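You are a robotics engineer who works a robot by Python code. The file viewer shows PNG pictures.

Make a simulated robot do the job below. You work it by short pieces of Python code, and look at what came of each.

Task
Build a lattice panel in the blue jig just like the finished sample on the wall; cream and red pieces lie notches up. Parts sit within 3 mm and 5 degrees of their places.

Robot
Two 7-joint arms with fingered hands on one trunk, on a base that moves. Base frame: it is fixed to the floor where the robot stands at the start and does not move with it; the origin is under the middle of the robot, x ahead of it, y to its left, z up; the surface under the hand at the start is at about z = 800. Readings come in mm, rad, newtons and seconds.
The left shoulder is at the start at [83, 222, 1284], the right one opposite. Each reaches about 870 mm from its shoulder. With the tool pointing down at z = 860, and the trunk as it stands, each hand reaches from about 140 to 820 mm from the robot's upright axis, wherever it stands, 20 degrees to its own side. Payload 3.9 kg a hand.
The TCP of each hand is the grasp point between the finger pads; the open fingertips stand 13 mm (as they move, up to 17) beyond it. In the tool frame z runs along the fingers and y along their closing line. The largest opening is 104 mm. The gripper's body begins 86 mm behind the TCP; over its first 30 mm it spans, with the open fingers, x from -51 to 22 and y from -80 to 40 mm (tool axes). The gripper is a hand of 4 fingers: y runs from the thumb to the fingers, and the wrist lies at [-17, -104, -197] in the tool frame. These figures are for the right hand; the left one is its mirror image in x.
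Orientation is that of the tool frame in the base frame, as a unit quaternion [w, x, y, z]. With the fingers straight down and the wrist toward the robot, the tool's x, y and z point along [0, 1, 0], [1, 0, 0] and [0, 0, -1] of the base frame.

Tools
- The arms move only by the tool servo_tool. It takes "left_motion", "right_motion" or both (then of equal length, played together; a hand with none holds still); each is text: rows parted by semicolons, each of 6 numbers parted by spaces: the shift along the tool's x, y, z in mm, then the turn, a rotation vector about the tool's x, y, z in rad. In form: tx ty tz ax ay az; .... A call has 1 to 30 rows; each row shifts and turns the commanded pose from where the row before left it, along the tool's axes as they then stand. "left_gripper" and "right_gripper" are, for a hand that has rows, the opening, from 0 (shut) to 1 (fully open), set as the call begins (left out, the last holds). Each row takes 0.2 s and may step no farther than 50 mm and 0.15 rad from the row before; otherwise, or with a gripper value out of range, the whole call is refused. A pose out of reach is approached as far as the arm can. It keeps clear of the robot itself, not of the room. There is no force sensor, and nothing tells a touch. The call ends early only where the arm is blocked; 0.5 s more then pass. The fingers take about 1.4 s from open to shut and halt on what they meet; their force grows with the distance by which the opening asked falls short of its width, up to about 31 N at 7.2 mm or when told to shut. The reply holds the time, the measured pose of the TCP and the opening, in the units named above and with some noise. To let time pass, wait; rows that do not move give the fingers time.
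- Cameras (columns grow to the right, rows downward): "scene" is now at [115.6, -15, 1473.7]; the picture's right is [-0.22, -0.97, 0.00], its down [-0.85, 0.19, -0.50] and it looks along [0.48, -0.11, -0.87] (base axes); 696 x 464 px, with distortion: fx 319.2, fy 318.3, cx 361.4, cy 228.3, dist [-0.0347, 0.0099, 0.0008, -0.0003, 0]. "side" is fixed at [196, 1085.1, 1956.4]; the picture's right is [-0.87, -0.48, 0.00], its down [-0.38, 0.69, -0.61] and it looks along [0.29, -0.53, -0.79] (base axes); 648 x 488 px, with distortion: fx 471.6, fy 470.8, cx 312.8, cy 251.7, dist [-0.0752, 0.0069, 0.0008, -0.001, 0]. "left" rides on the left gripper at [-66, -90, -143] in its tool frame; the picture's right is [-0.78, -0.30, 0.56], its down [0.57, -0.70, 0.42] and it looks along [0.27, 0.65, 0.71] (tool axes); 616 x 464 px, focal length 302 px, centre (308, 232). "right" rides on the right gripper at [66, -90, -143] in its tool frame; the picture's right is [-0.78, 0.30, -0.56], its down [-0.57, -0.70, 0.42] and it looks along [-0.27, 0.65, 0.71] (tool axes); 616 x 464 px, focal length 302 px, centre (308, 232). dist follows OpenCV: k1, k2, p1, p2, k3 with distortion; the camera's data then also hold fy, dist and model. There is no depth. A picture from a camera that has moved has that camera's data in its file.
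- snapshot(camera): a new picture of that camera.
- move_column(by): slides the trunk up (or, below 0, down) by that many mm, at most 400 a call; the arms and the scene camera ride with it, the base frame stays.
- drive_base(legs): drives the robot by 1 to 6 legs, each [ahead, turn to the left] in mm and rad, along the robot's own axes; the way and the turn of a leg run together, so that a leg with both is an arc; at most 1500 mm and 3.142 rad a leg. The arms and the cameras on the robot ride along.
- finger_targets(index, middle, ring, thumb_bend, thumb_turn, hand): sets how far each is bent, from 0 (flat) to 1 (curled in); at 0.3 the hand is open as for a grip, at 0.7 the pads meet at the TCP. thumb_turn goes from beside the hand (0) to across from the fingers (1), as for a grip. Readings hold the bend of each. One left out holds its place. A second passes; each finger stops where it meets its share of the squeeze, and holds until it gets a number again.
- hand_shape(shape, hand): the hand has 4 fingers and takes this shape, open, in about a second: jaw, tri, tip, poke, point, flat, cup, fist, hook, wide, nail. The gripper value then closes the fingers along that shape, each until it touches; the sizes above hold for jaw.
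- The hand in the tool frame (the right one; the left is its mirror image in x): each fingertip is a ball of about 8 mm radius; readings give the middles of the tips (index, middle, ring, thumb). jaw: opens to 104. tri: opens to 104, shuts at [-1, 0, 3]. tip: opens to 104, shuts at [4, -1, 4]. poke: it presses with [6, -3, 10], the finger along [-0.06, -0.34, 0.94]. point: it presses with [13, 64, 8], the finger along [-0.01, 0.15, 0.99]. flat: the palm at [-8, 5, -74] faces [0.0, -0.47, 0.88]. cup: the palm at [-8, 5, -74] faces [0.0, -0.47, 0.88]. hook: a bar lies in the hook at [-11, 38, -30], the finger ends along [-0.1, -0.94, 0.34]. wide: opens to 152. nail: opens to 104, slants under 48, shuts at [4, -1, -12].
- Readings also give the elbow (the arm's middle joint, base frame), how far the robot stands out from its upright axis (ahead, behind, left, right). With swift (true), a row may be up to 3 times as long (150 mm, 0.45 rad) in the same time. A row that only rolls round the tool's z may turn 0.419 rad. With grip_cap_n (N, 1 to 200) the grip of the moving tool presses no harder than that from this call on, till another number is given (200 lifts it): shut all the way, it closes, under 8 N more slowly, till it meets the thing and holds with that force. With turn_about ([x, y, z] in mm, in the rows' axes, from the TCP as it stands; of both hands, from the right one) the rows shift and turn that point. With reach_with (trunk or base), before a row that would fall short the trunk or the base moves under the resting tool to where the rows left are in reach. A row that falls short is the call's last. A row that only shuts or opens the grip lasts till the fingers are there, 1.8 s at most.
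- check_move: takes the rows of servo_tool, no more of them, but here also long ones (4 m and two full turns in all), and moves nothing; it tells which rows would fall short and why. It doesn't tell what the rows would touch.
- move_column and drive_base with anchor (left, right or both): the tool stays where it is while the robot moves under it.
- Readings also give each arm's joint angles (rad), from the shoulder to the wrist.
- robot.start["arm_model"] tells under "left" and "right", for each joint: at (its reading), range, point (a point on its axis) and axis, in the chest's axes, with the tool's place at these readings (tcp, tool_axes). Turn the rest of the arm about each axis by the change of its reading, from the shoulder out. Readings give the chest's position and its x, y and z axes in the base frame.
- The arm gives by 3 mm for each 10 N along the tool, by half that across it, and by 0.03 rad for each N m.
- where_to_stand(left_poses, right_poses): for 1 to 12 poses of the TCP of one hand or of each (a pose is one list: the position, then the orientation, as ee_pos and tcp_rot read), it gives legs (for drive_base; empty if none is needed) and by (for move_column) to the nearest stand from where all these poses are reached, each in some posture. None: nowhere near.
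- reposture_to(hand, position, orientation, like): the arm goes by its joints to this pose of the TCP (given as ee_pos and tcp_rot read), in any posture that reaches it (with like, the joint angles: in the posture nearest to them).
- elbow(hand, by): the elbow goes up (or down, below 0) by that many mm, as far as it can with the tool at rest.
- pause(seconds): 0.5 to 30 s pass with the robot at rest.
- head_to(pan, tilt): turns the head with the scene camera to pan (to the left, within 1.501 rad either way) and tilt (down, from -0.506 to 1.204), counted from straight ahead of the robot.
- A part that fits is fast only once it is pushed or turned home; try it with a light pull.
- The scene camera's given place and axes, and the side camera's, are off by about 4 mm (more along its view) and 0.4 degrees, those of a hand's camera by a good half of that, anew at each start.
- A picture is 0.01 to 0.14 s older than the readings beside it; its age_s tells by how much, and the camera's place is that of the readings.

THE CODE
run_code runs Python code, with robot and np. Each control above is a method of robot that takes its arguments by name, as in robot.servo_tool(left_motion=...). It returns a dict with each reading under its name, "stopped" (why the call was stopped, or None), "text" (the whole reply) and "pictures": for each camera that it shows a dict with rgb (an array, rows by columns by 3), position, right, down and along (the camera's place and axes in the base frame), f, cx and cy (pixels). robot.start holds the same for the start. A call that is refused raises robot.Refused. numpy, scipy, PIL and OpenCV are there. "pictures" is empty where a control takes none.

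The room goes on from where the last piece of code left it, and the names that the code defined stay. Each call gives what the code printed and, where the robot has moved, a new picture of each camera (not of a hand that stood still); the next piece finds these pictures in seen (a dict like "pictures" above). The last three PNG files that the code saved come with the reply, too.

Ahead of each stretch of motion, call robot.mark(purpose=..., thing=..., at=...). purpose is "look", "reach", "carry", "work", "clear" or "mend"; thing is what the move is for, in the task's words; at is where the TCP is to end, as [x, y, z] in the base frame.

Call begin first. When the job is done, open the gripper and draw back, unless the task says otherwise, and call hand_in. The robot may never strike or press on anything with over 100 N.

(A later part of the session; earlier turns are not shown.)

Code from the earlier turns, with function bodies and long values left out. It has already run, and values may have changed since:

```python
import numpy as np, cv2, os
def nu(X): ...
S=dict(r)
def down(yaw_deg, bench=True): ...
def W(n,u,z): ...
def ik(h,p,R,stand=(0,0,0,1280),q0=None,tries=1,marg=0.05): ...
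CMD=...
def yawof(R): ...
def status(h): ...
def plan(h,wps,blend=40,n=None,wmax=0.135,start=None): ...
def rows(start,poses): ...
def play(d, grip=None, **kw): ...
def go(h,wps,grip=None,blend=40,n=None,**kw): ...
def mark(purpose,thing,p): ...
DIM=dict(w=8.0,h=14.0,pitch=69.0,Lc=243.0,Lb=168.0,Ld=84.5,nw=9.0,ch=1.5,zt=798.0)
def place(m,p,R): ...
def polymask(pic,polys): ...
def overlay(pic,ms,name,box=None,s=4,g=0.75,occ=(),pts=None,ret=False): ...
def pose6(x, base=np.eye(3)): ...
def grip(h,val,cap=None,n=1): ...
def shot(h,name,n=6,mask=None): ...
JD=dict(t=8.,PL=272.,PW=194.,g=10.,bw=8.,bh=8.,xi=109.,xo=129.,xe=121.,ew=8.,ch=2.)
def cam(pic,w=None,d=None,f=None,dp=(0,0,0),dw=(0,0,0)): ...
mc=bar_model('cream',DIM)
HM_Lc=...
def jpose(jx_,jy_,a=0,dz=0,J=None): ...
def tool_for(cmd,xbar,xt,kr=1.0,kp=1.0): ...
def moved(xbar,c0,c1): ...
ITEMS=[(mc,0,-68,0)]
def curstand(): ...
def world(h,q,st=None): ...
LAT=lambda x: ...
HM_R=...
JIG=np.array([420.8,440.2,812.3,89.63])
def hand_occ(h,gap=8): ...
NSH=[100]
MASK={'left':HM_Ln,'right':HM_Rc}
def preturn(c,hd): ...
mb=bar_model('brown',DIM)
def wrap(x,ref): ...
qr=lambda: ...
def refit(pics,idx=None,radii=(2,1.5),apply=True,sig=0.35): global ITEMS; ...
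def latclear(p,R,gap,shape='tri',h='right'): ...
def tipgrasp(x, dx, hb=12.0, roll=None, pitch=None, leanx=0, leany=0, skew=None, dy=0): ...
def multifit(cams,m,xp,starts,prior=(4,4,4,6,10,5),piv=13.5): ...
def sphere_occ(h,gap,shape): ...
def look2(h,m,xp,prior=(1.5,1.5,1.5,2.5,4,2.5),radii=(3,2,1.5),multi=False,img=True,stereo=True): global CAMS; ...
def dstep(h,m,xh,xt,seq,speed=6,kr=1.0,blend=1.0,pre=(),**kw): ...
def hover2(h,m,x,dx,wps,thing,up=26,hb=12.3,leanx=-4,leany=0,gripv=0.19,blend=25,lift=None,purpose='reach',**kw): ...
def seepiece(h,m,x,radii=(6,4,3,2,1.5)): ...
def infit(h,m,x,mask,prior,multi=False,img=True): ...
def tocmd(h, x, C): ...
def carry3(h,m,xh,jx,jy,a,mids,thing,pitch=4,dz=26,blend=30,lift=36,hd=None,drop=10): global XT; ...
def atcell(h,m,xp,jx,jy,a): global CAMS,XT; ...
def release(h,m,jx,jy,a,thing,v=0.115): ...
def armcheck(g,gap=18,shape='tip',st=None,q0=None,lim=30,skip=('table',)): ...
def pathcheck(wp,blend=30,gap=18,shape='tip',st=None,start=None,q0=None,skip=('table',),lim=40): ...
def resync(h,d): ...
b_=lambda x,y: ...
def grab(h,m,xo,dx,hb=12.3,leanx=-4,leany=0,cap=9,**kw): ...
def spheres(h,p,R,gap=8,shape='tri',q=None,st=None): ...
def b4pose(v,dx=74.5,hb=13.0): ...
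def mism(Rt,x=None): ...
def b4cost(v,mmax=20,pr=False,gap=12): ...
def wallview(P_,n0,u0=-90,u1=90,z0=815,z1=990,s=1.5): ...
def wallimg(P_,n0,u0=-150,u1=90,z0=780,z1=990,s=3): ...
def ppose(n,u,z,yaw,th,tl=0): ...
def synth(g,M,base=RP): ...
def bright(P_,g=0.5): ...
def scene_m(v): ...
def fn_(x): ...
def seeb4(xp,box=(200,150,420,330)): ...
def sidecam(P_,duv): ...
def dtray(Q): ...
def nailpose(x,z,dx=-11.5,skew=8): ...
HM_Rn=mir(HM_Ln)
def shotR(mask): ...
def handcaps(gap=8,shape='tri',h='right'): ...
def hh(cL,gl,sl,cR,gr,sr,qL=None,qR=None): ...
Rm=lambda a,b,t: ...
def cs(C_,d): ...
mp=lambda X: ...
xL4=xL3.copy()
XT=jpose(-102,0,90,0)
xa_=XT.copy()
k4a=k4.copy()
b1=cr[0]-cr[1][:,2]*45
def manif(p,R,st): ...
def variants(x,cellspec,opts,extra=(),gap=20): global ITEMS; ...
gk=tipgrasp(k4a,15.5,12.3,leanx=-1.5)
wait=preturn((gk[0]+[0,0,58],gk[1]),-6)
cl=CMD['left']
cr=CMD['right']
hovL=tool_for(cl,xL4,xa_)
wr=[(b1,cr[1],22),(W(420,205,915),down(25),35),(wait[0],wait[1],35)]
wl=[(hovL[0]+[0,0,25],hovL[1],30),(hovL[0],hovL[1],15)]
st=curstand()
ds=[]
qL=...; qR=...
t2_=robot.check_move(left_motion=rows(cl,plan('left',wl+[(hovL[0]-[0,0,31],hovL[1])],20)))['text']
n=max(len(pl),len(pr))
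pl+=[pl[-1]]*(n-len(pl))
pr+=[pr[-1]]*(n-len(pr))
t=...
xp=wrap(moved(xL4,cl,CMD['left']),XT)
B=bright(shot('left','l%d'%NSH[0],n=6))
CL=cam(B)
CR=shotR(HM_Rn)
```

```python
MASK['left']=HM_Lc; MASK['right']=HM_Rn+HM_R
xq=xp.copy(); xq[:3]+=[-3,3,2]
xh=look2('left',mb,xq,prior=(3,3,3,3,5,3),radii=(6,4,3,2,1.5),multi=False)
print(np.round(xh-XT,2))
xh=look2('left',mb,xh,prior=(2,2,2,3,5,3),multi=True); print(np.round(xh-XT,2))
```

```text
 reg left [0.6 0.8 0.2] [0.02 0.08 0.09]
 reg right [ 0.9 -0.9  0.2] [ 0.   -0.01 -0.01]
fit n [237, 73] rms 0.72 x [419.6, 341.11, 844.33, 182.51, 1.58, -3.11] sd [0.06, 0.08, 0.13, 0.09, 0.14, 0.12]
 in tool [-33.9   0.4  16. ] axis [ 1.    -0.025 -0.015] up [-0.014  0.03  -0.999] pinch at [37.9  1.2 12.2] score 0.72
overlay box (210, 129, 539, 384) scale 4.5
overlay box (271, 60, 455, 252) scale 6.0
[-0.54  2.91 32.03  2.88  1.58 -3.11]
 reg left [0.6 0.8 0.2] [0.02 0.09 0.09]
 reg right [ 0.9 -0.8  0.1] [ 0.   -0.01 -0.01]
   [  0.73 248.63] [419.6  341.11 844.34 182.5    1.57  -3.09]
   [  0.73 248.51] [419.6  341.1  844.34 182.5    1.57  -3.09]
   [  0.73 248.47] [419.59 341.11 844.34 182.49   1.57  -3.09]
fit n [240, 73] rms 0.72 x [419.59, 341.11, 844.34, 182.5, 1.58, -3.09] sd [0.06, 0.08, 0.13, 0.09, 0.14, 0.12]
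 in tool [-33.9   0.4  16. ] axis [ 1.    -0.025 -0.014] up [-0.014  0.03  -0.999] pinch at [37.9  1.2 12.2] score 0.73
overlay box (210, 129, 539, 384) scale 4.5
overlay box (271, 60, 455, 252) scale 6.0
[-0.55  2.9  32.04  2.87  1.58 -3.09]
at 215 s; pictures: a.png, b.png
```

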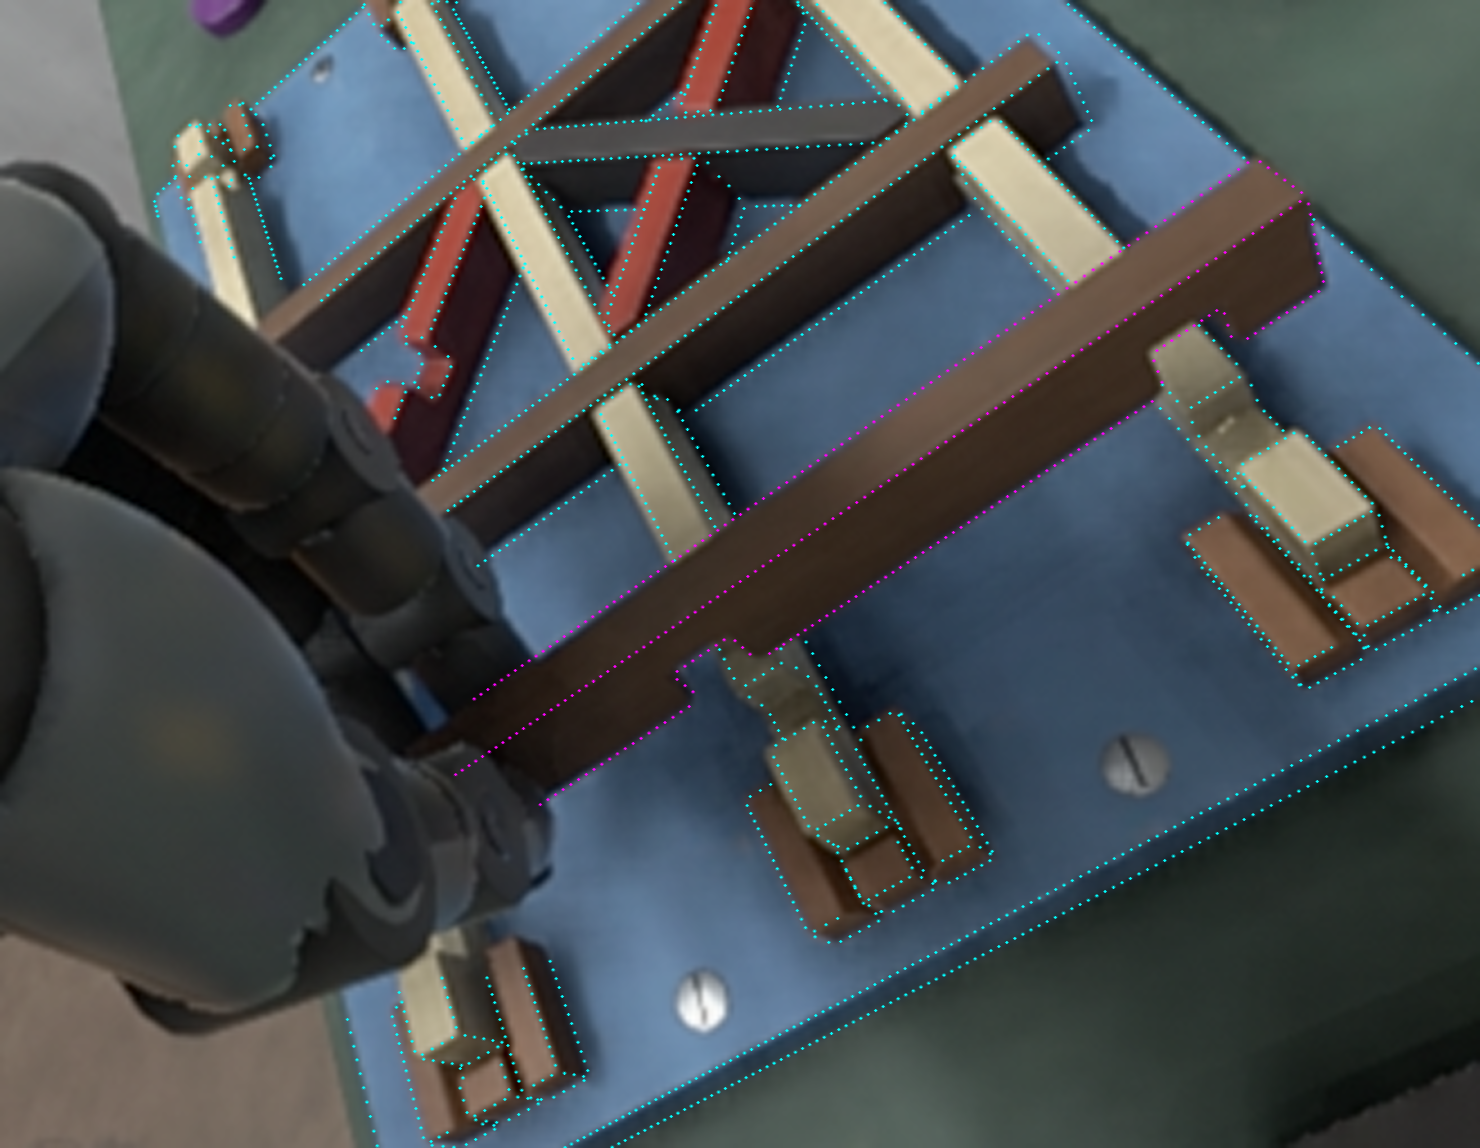

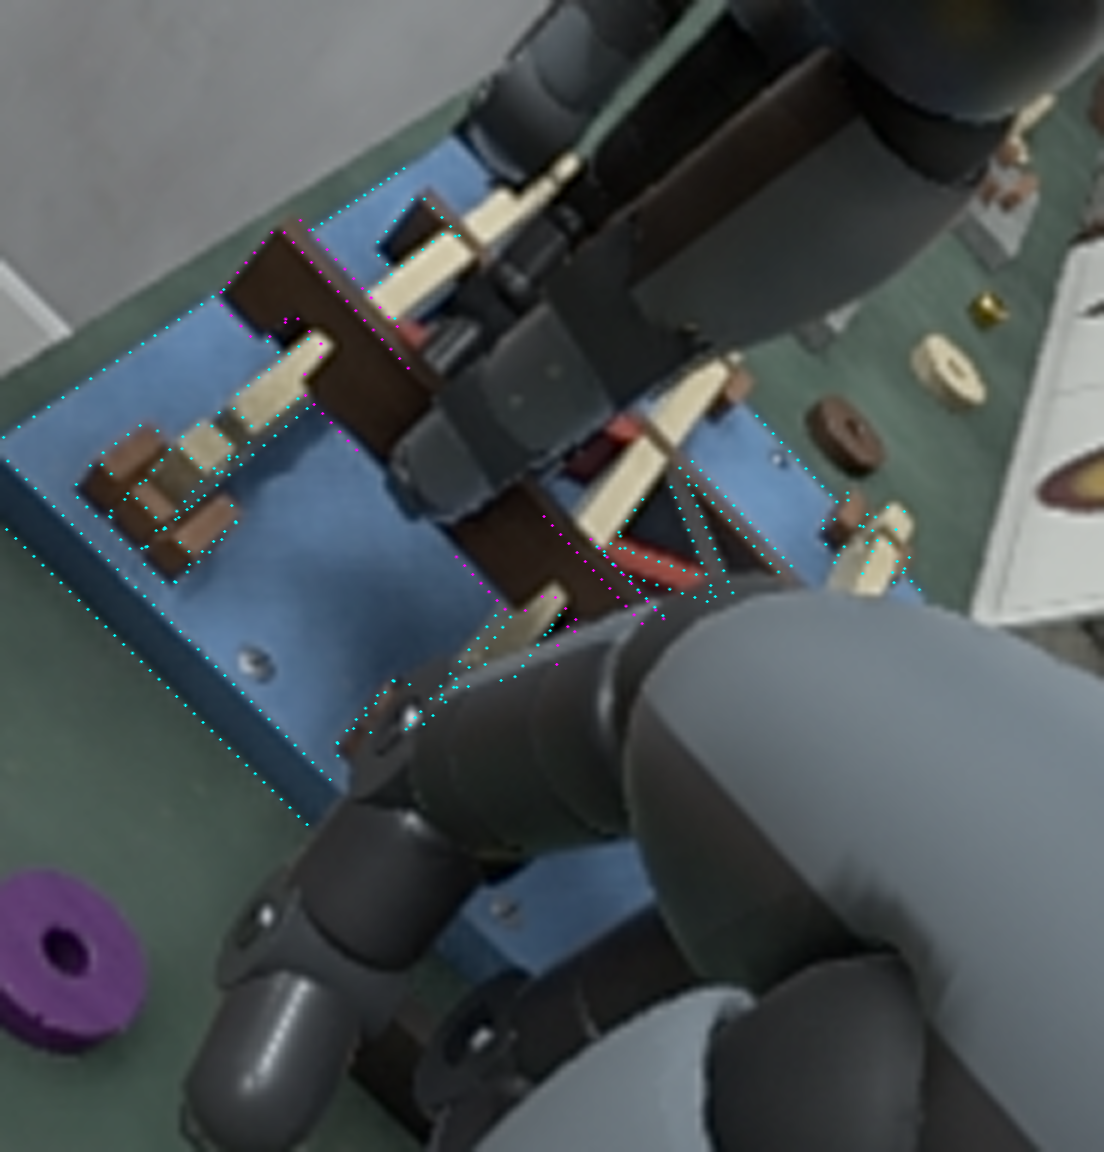

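```python
A_,B_=CAMS[0][0]['src'],CAMS[1][0]['src']; hb=place(mb,*pose6(xh))[1]
refit([(A_,hb),(B_,hb+CAMS[1][1]+hand_occ('left'))],sig=0.3)
cj=np.mean([t[1] for t in ITEMS if t[0] is mc]); print('cream jx',[round(t[1],2) for t in ITEMS if t[0] is mc],'jy',[round(t[2],2) for t in ITEMS if t[0] is mc])
def step3(h,m,xh,xt,dzmid,speed=8,kr=0.8,**kw):
    c0=CMD[h]; c1=tool_for(c0,xh,xt,kr,1.0)
    go(h,[(c1[0]+[0,0,dzmid],c1[1],speed),(c1[0],c1[1],speed)],blend=2)
    x=look2(h,m,wrap(moved(xh,c0,c1),xt),**kw); d=x-np.array(xt); print('err to aim',np.round(d,2),'height over plate %.1f'%(x[2]-JIG[2])); return x
JXb=-102+cj; JYb=np.mean([t[2] for t in ITEMS if t[0] is mc])
xh=step3('left',mb,xh,jpose(JXb,JYb,90,10.5),10,speed=10)
```

```text
reg left [0.6 0.8 0.2] [0.02 0.09 0.09]
 reg right [ 0.9 -0.8  0.1] [ 0.   -0.01 -0.01]
0 [ -0.45 -68.4    0.02]
1 [-0.47  0.52 -0.03]
2 [-0.32 68.34 -0.03]
3 [33.58  0.29 90.09]
4 [-34.03   0.17  90.09]
5 [  0.38  34.46 133.77]
6 [  0.97 -33.32 134.46]
7 [  0.26 -34.54  45.37]
cream jx [np.float64(-0.45), np.float64(-0.47), np.float64(-0.32)] jy [np.float64(-68.4), np.float64(0.52), np.float64(68.34)]
left t 216.4 nu [386.3 338.  838.9] yaw 88.20 err [1.3 0.9 0.6] rot [-0.08  0.37  0.18] gap 2.3 stopped None
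   tips [[-8.0, 8.3, 4.1], [10.3, 8.6, 3.9], [30.4, -4.9, -63.8], [-0.8, -9.9, 2.9]] q [0.913, 0.25, -1.487, 1.489, 0.405, -1.745, 2.269] elbow [  59.7  383.9 1105.2] chest [0.9, 0.4, 1277.5]
 reg left [0.4 0.4 0.6] [-0.01  0.07  0.09]
 reg right [ 0.9 -0.6  0.3] [ 0.01 -0.02 -0.  ]
fit n [226, 46] rms 0.58 x [420.49, 337.9, 822.9, 179.68, 0.59, -0.13] sd [0.08, 0.1, 0.16, 0.11, 0.15, 0.15]
 in tool [-34.1   0.6  16.8] axis [ 1.    -0.026 -0.015] up [-0.014  0.038 -0.999] pinch at [38.2  1.5 12.9] score 0.74
overlay box (211, 129, 539, 384) scale 4.5
overlay box (259, 78, 443, 262) scale 6.5
err to aim [ 0.5   0.11  0.1   0.05  0.59 -0.13] height over plate 10.6
at 216 s; pictures: scene, left, side, a.png, b.png
```

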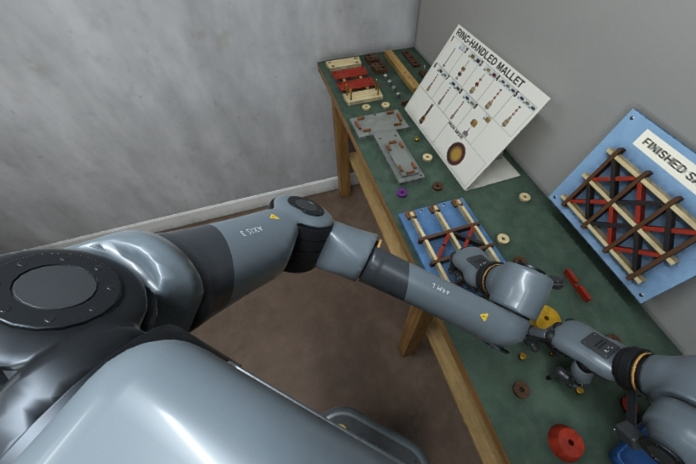

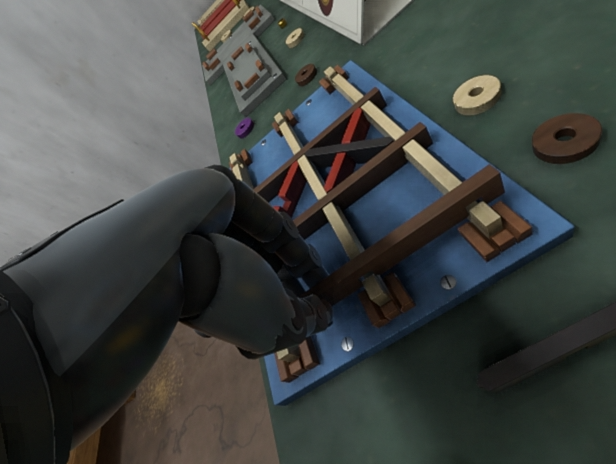

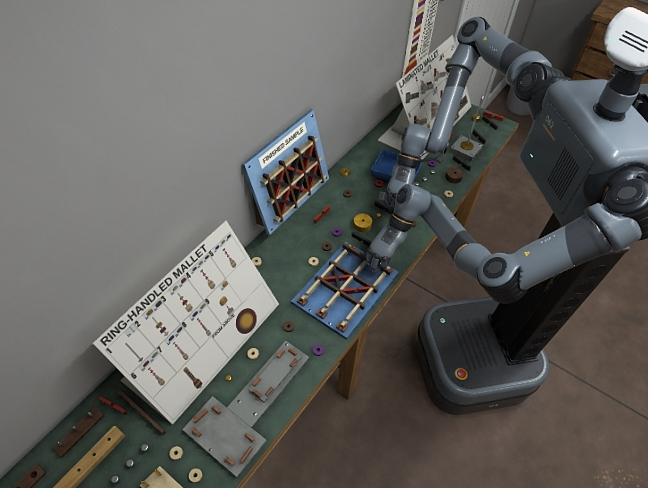

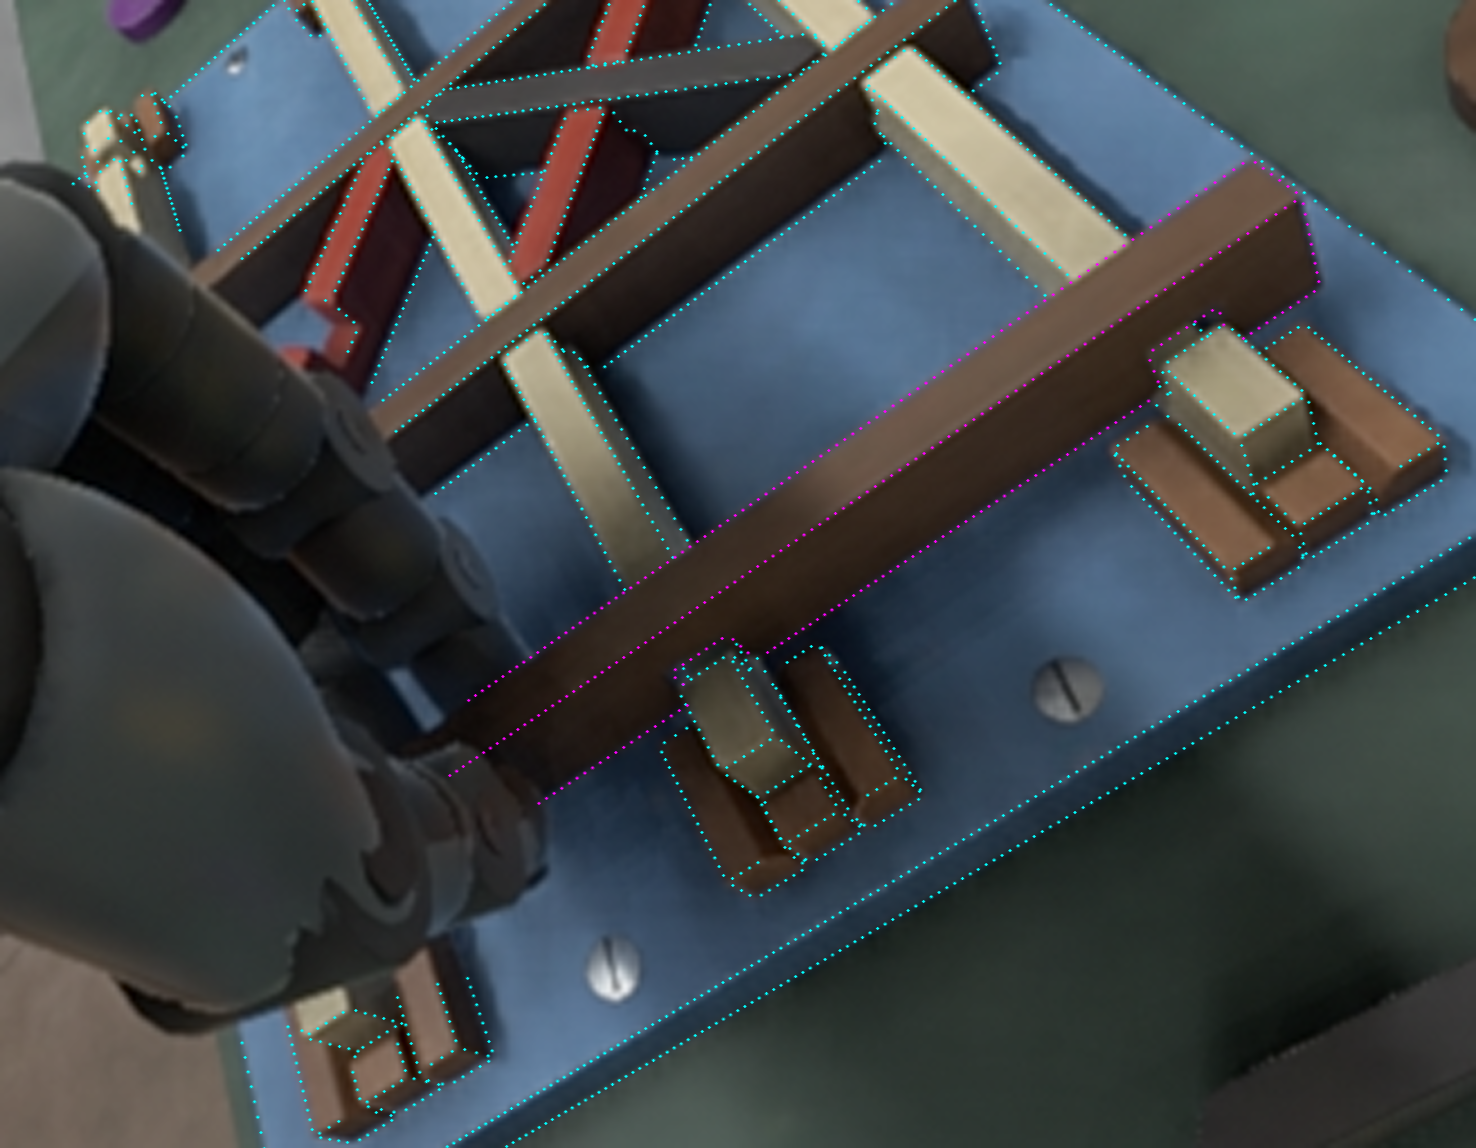

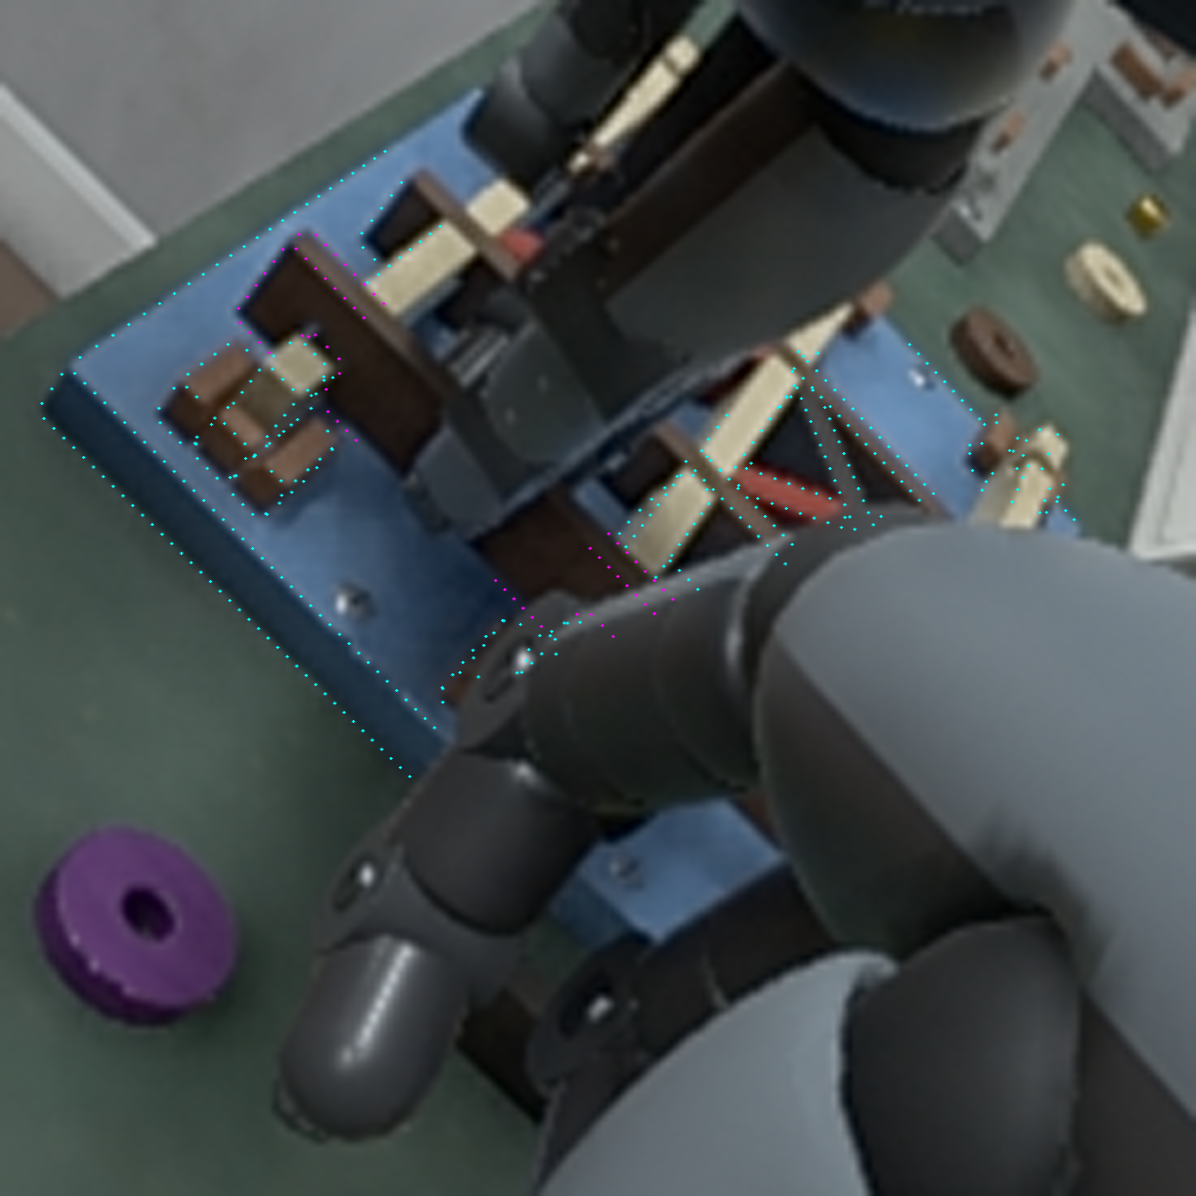

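```python
xh=step3('left',mb,xh,jpose(JXb,JYb,90,0.3),9.0,speed=4)
print(latclear(*CMD['left'],20,'tri','left'))
```

```text
left t 217.5 nu [385.5 336.7 832.7] yaw 88.20 err [ 0.9 -0.1  4.8] rot [-0.    0.06  0.23] gap 2.6 stopped None
   tips [[-8.0, 8.3, 4.1], [10.3, 8.6, 3.9], [30.4, -4.9, -63.8], [-0.8, -9.9, 2.9]] q [0.904, 0.239, -1.501, 1.468, 0.387, -1.733, 2.278] elbow [  58.2  382.9 1103.4] chest [-0.1, 1.1, 1276.6]
 reg left [-0.5 -0.   0.4] [0.05 0.08 0.03]
 reg right [ 0.3 -0.7  0.7] [ 0.01 -0.01  0.  ]
fit n [79, 29] rms 0.67 x [420.41, 334.88, 816.6, 182.4, -2.11, -0.83] sd [0.14, 0.3, 0.27, 0.21, 0.85, 0.24]
 in tool [-35.1  -1.4  17. ] axis [ 0.997 -0.071 -0.036] up [-0.036  0.001 -0.999] pinch at [39.3 -2.8 12.3] score 0.22
overlay box (213, 129, 539, 392) scale 4.5
overlay box (255, 84, 438, 265) scale 6.5
err to aim [ 0.43 -2.91  4.    2.77 -2.11 -0.83] height over plate 4.3
{'index': 4.1, 'middle': 3.6, 'thumb': 3.6}
at 218 s; pictures: scene, left, side, a.png, b.png
```

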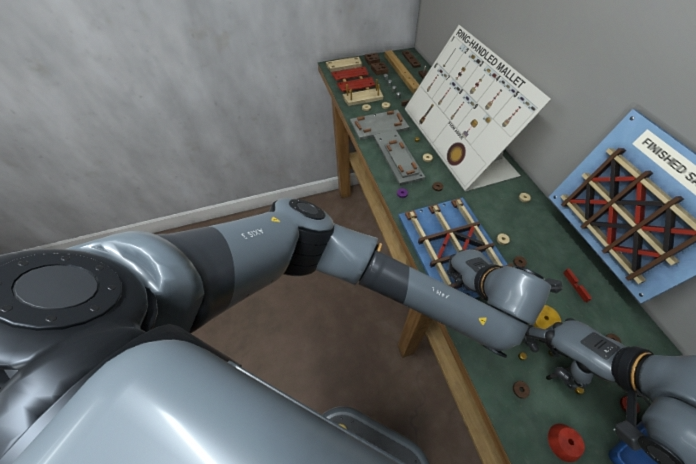

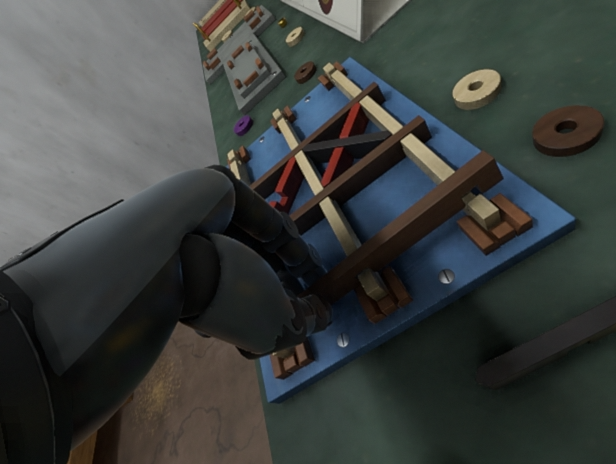

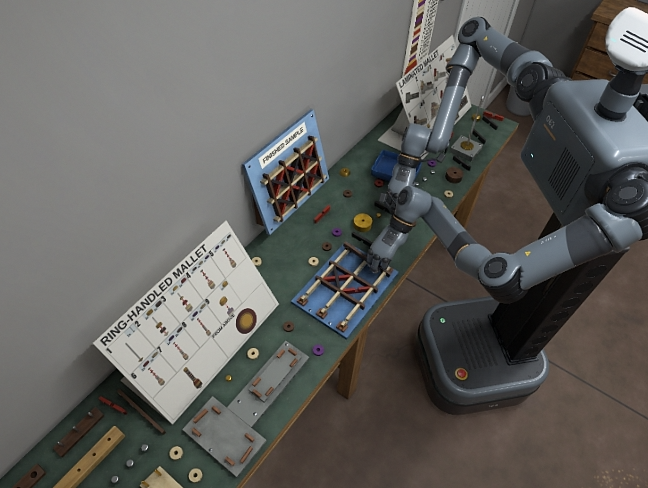

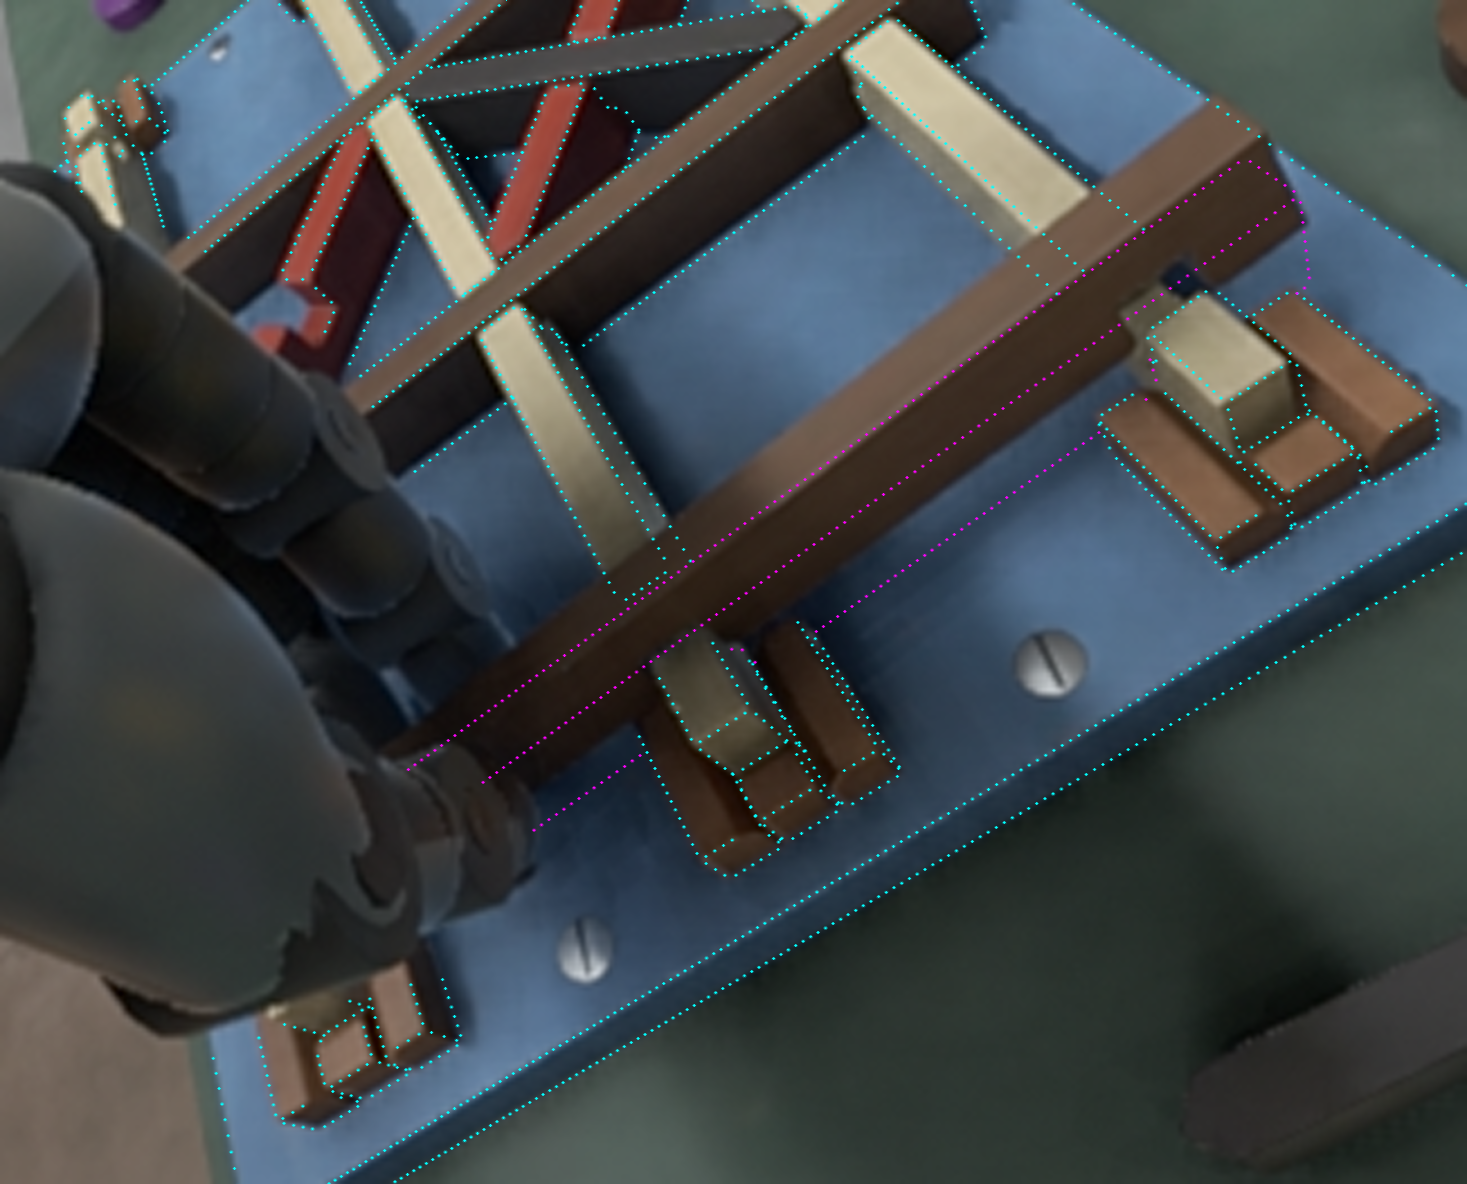

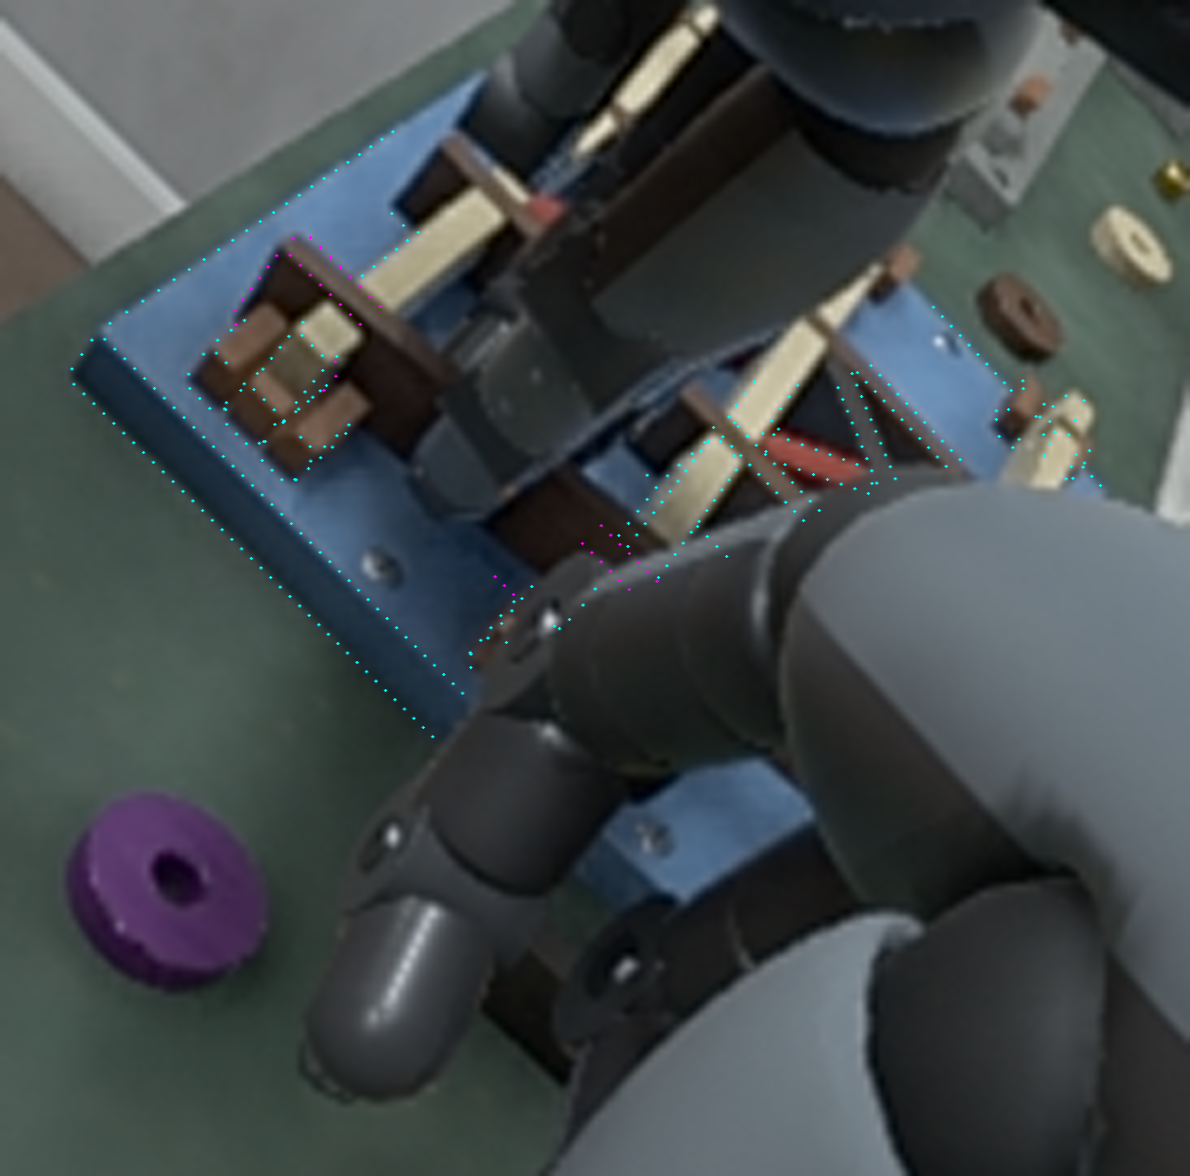

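```python
xq=jpose(JXb,JYb,90,8.0); xq[5]=4.0
xh=look2('left',mb,xq,prior=(1.5,1.5,2,2,4,3),radii=(5,3,2,1.5)); print(np.round(xh-jpose(JXb,JYb,90,0),2))
A_,B_=CAMS[0][0]['src'],CAMS[1][0]['src']; hb=place(mb,*pose6(xh))[1]
it=refit([(A_,hb),(B_,hb+CAMS[1][1]+hand_occ('left'))],idx=[0,1,2,3,4],sig=0.5,apply=False)
p,R=pose6(xh); pj,Rj=pose6(jpose(0,0,0,0))
for s in (-68,0,68): print(s,np.round(Rj.T@(p+R@[s,0,0]-pj),2),np.round(Rj.T@(p+R@[s,0,9]-pj),2))
print(DIM,JD)
```

```text
reg left [-0.5 -0.   0.4] [0.05 0.08 0.03]
 reg right [ 0.3 -0.8  0.7] [ 0.01 -0.01  0.  ]
fit n [224, 39] rms 0.55 x [420.22, 336.9, 821.45, 179.19, 1.61, 6.18] sd [0.07, 0.11, 0.16, 0.13, 0.16, 0.17]
 in tool [-35.    0.7  12.2] axis [ 0.996 -0.02   0.088] up [ 0.089  0.063 -0.994] pinch at [37.8  2.2 12.2] score 0.75
overlay box (215, 115, 538, 383) scale 4.0
overlay box (255, 84, 446, 260) scale 6.5
[ 0.23 -0.89  9.15 -0.44  1.61  6.18]
 reg left [-0.5 -0.   0.4] [0.05 0.08 0.03]
 reg right [ 0.3 -0.8  0.7] [ 0.01 -0.01  0.  ]
0 [ -0.36 -68.01  -0.25]
1 [-0.48  0.67 -0.09]
2 [-0.23 68.15 -0.07]
3 [33.37  0.43 90.14]
4 [-34.     0.27  90.14]
-68 [-103.83  -67.69   16.47] [-103.57  -66.72   25.41]
0 [-103.3    -0.09    9.15] [-103.04    0.88   18.09]
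68 [-102.78   67.52    1.83] [-102.52   68.48   10.77]
{'w': 8.0, 'h': 18.0, 'pitch': 68.0, 'Lc': 240.0, 'Lb': 168.0, 'Ld': 83.5, 'nw': 9.0, 'ch': 1.0, 'zt': 797.8} {'t': 11.5, 'PL': 271.5, 'PW': 191.5, 'g': 9.2, 'bw': 8, 'bh': 9.1, 'xi': 108.2, 'xo': 128.8, 'xe': 120.6, 'ew': 8.0, 'ch': 2.5}
at 218 s; pictures: a.png, b.png
```

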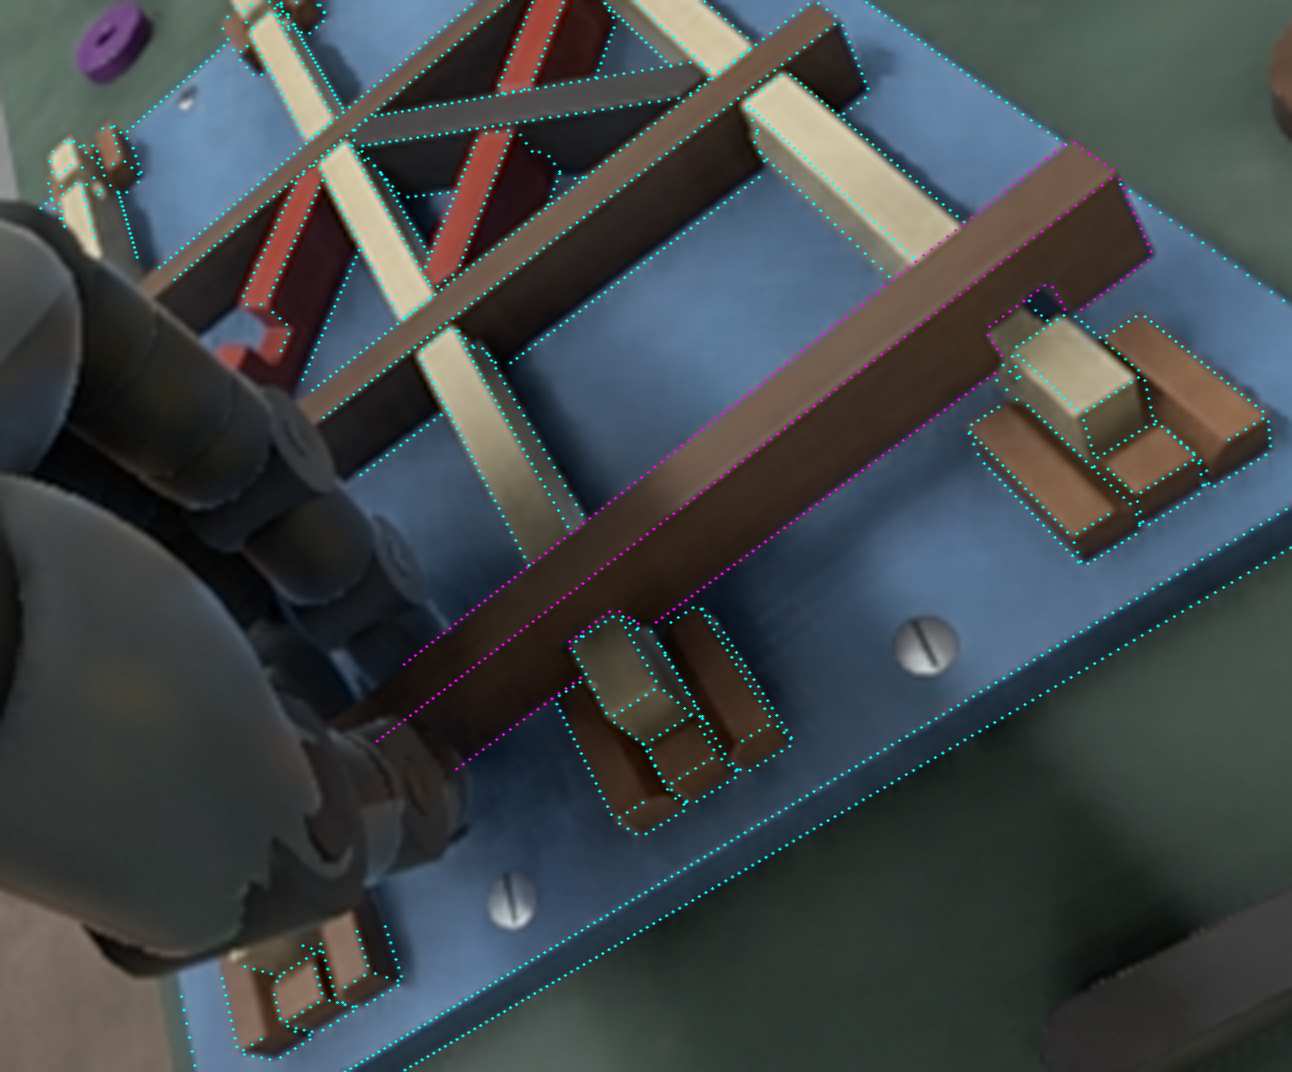

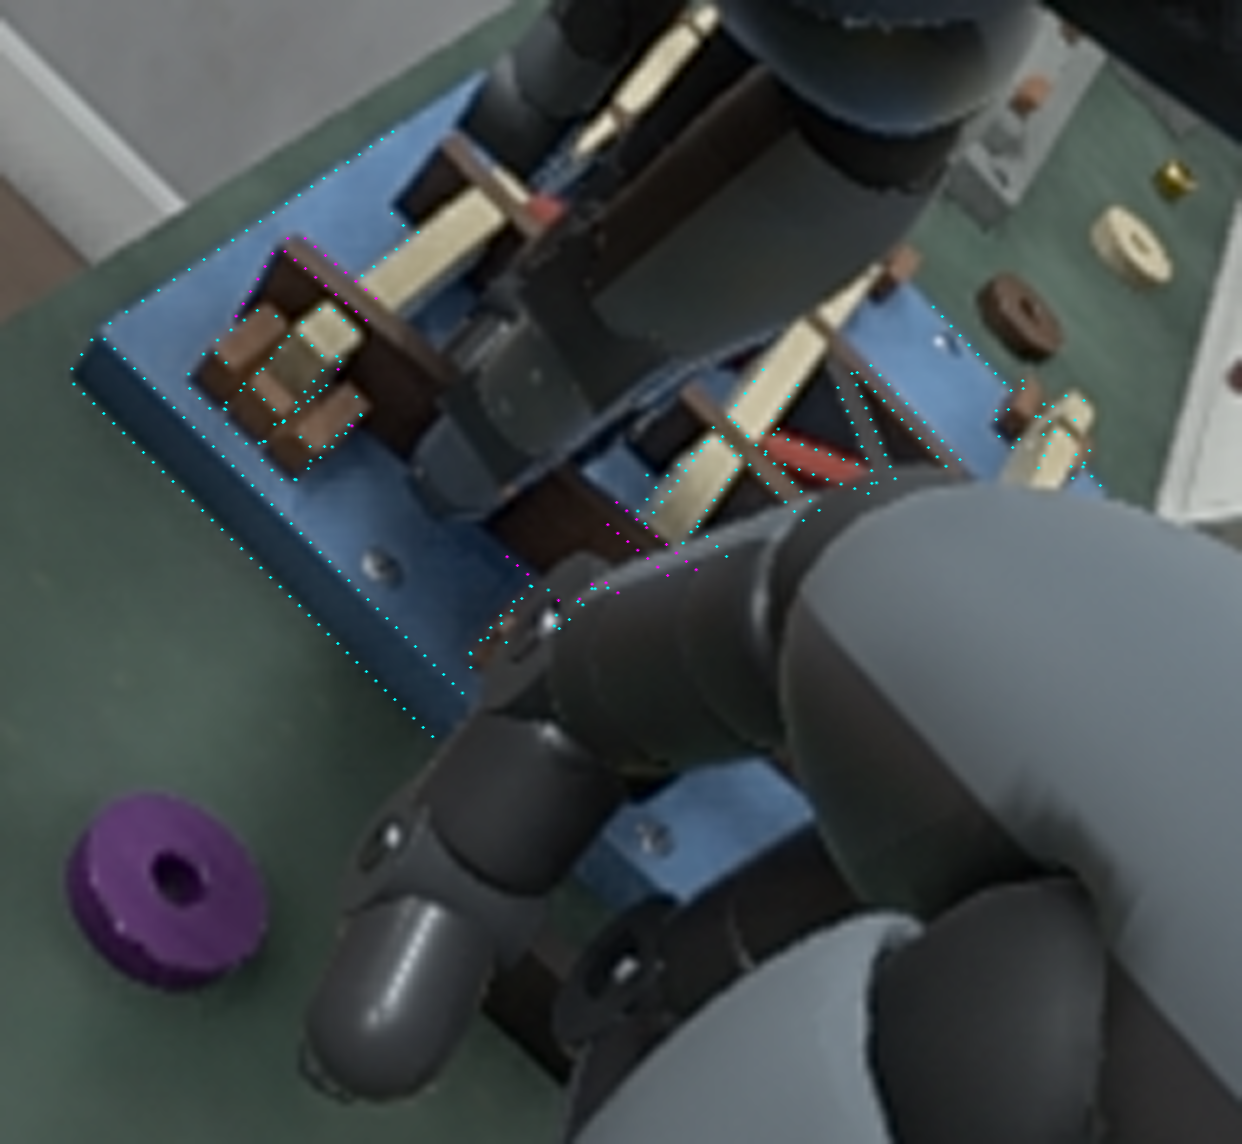

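```python
c0=CMD['left']; cb=(c0[0]+[0,0,4.2],c0[1])
xt=jpose(-102.35,0.35,90,10.2); c1=tool_for(cb,xh,xt,0.8,1.0); print(nu(c1[0]-c0[0]))
mark('mend','brown piece',c1[0]-[0,0,10])
go('left',[(cb[0]+[0,0,1.0],cb[1],6),(c1[0],c1[1],3)],blend=1)
xh=look2('left',mb,xt,prior=(1.5,1.5,2,2,4,3),radii=(4,3,2,1.5)); 
def notches(x):
    p,R=pose6(x); pj,Rj=pose6(jpose(0,0,0,0))
    for s in (-68,0,68): print(s,np.round(Rj.T@(p+R@[s,0,0]-pj),2),np.round(Rj.T@(p+R@[s,0,9]-pj),2))
notches(xh)
```

```text
[0.9 0.3 9. ]
left t 218.6 nu [386.6 336.9 836.6] yaw 88.40 err [ 1.2 -0.3 -0.4] rot [-0.17 -0.08  0.18] gap 2.0 stopped None
   tips [[-8.0, 8.3, 4.1], [10.3, 8.6, 3.9], [29.4, -4.5, -64.1], [-0.8, -9.9, 2.9]] q [0.939, 0.175, -1.487, 1.386, 0.454, -1.801, 2.21] elbow [  76.1  369.5 1109.4] chest [-0.9, 0.6, 1276.8]
 reg left [ 0.7 -0.5  0.7] [0.07 0.07 0.05]
 reg right [ 0.5 -0.3  0.3] [ 0.   -0.01 -0.01]
fit n [205, 43] rms 0.60 x [420.3, 336.72, 820.64, 178.86, -0.72, -0.97] sd [0.08, 0.13, 0.2, 0.14, 0.18, 0.18]
 in tool [-34.8   0.4  14. ] axis [ 0.998 -0.006  0.069] up [ 0.069  0.039 -0.997] pinch at [37.8  2.1 13.3] score 0.74
overlay box (215, 121, 541, 382) scale 4.5
overlay box (259, 78, 440, 265) scale 6.0
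-68 [-104.4   -68.15    7.19] [-104.51  -68.3    16.19]
0 [-103.48   -0.16    8.34] [-103.59   -0.31   17.34]
68 [-102.56   67.82    9.5 ] [-102.67   67.67   18.49]
at 219 s; pictures: scene, left, side, a.png, b.png
```

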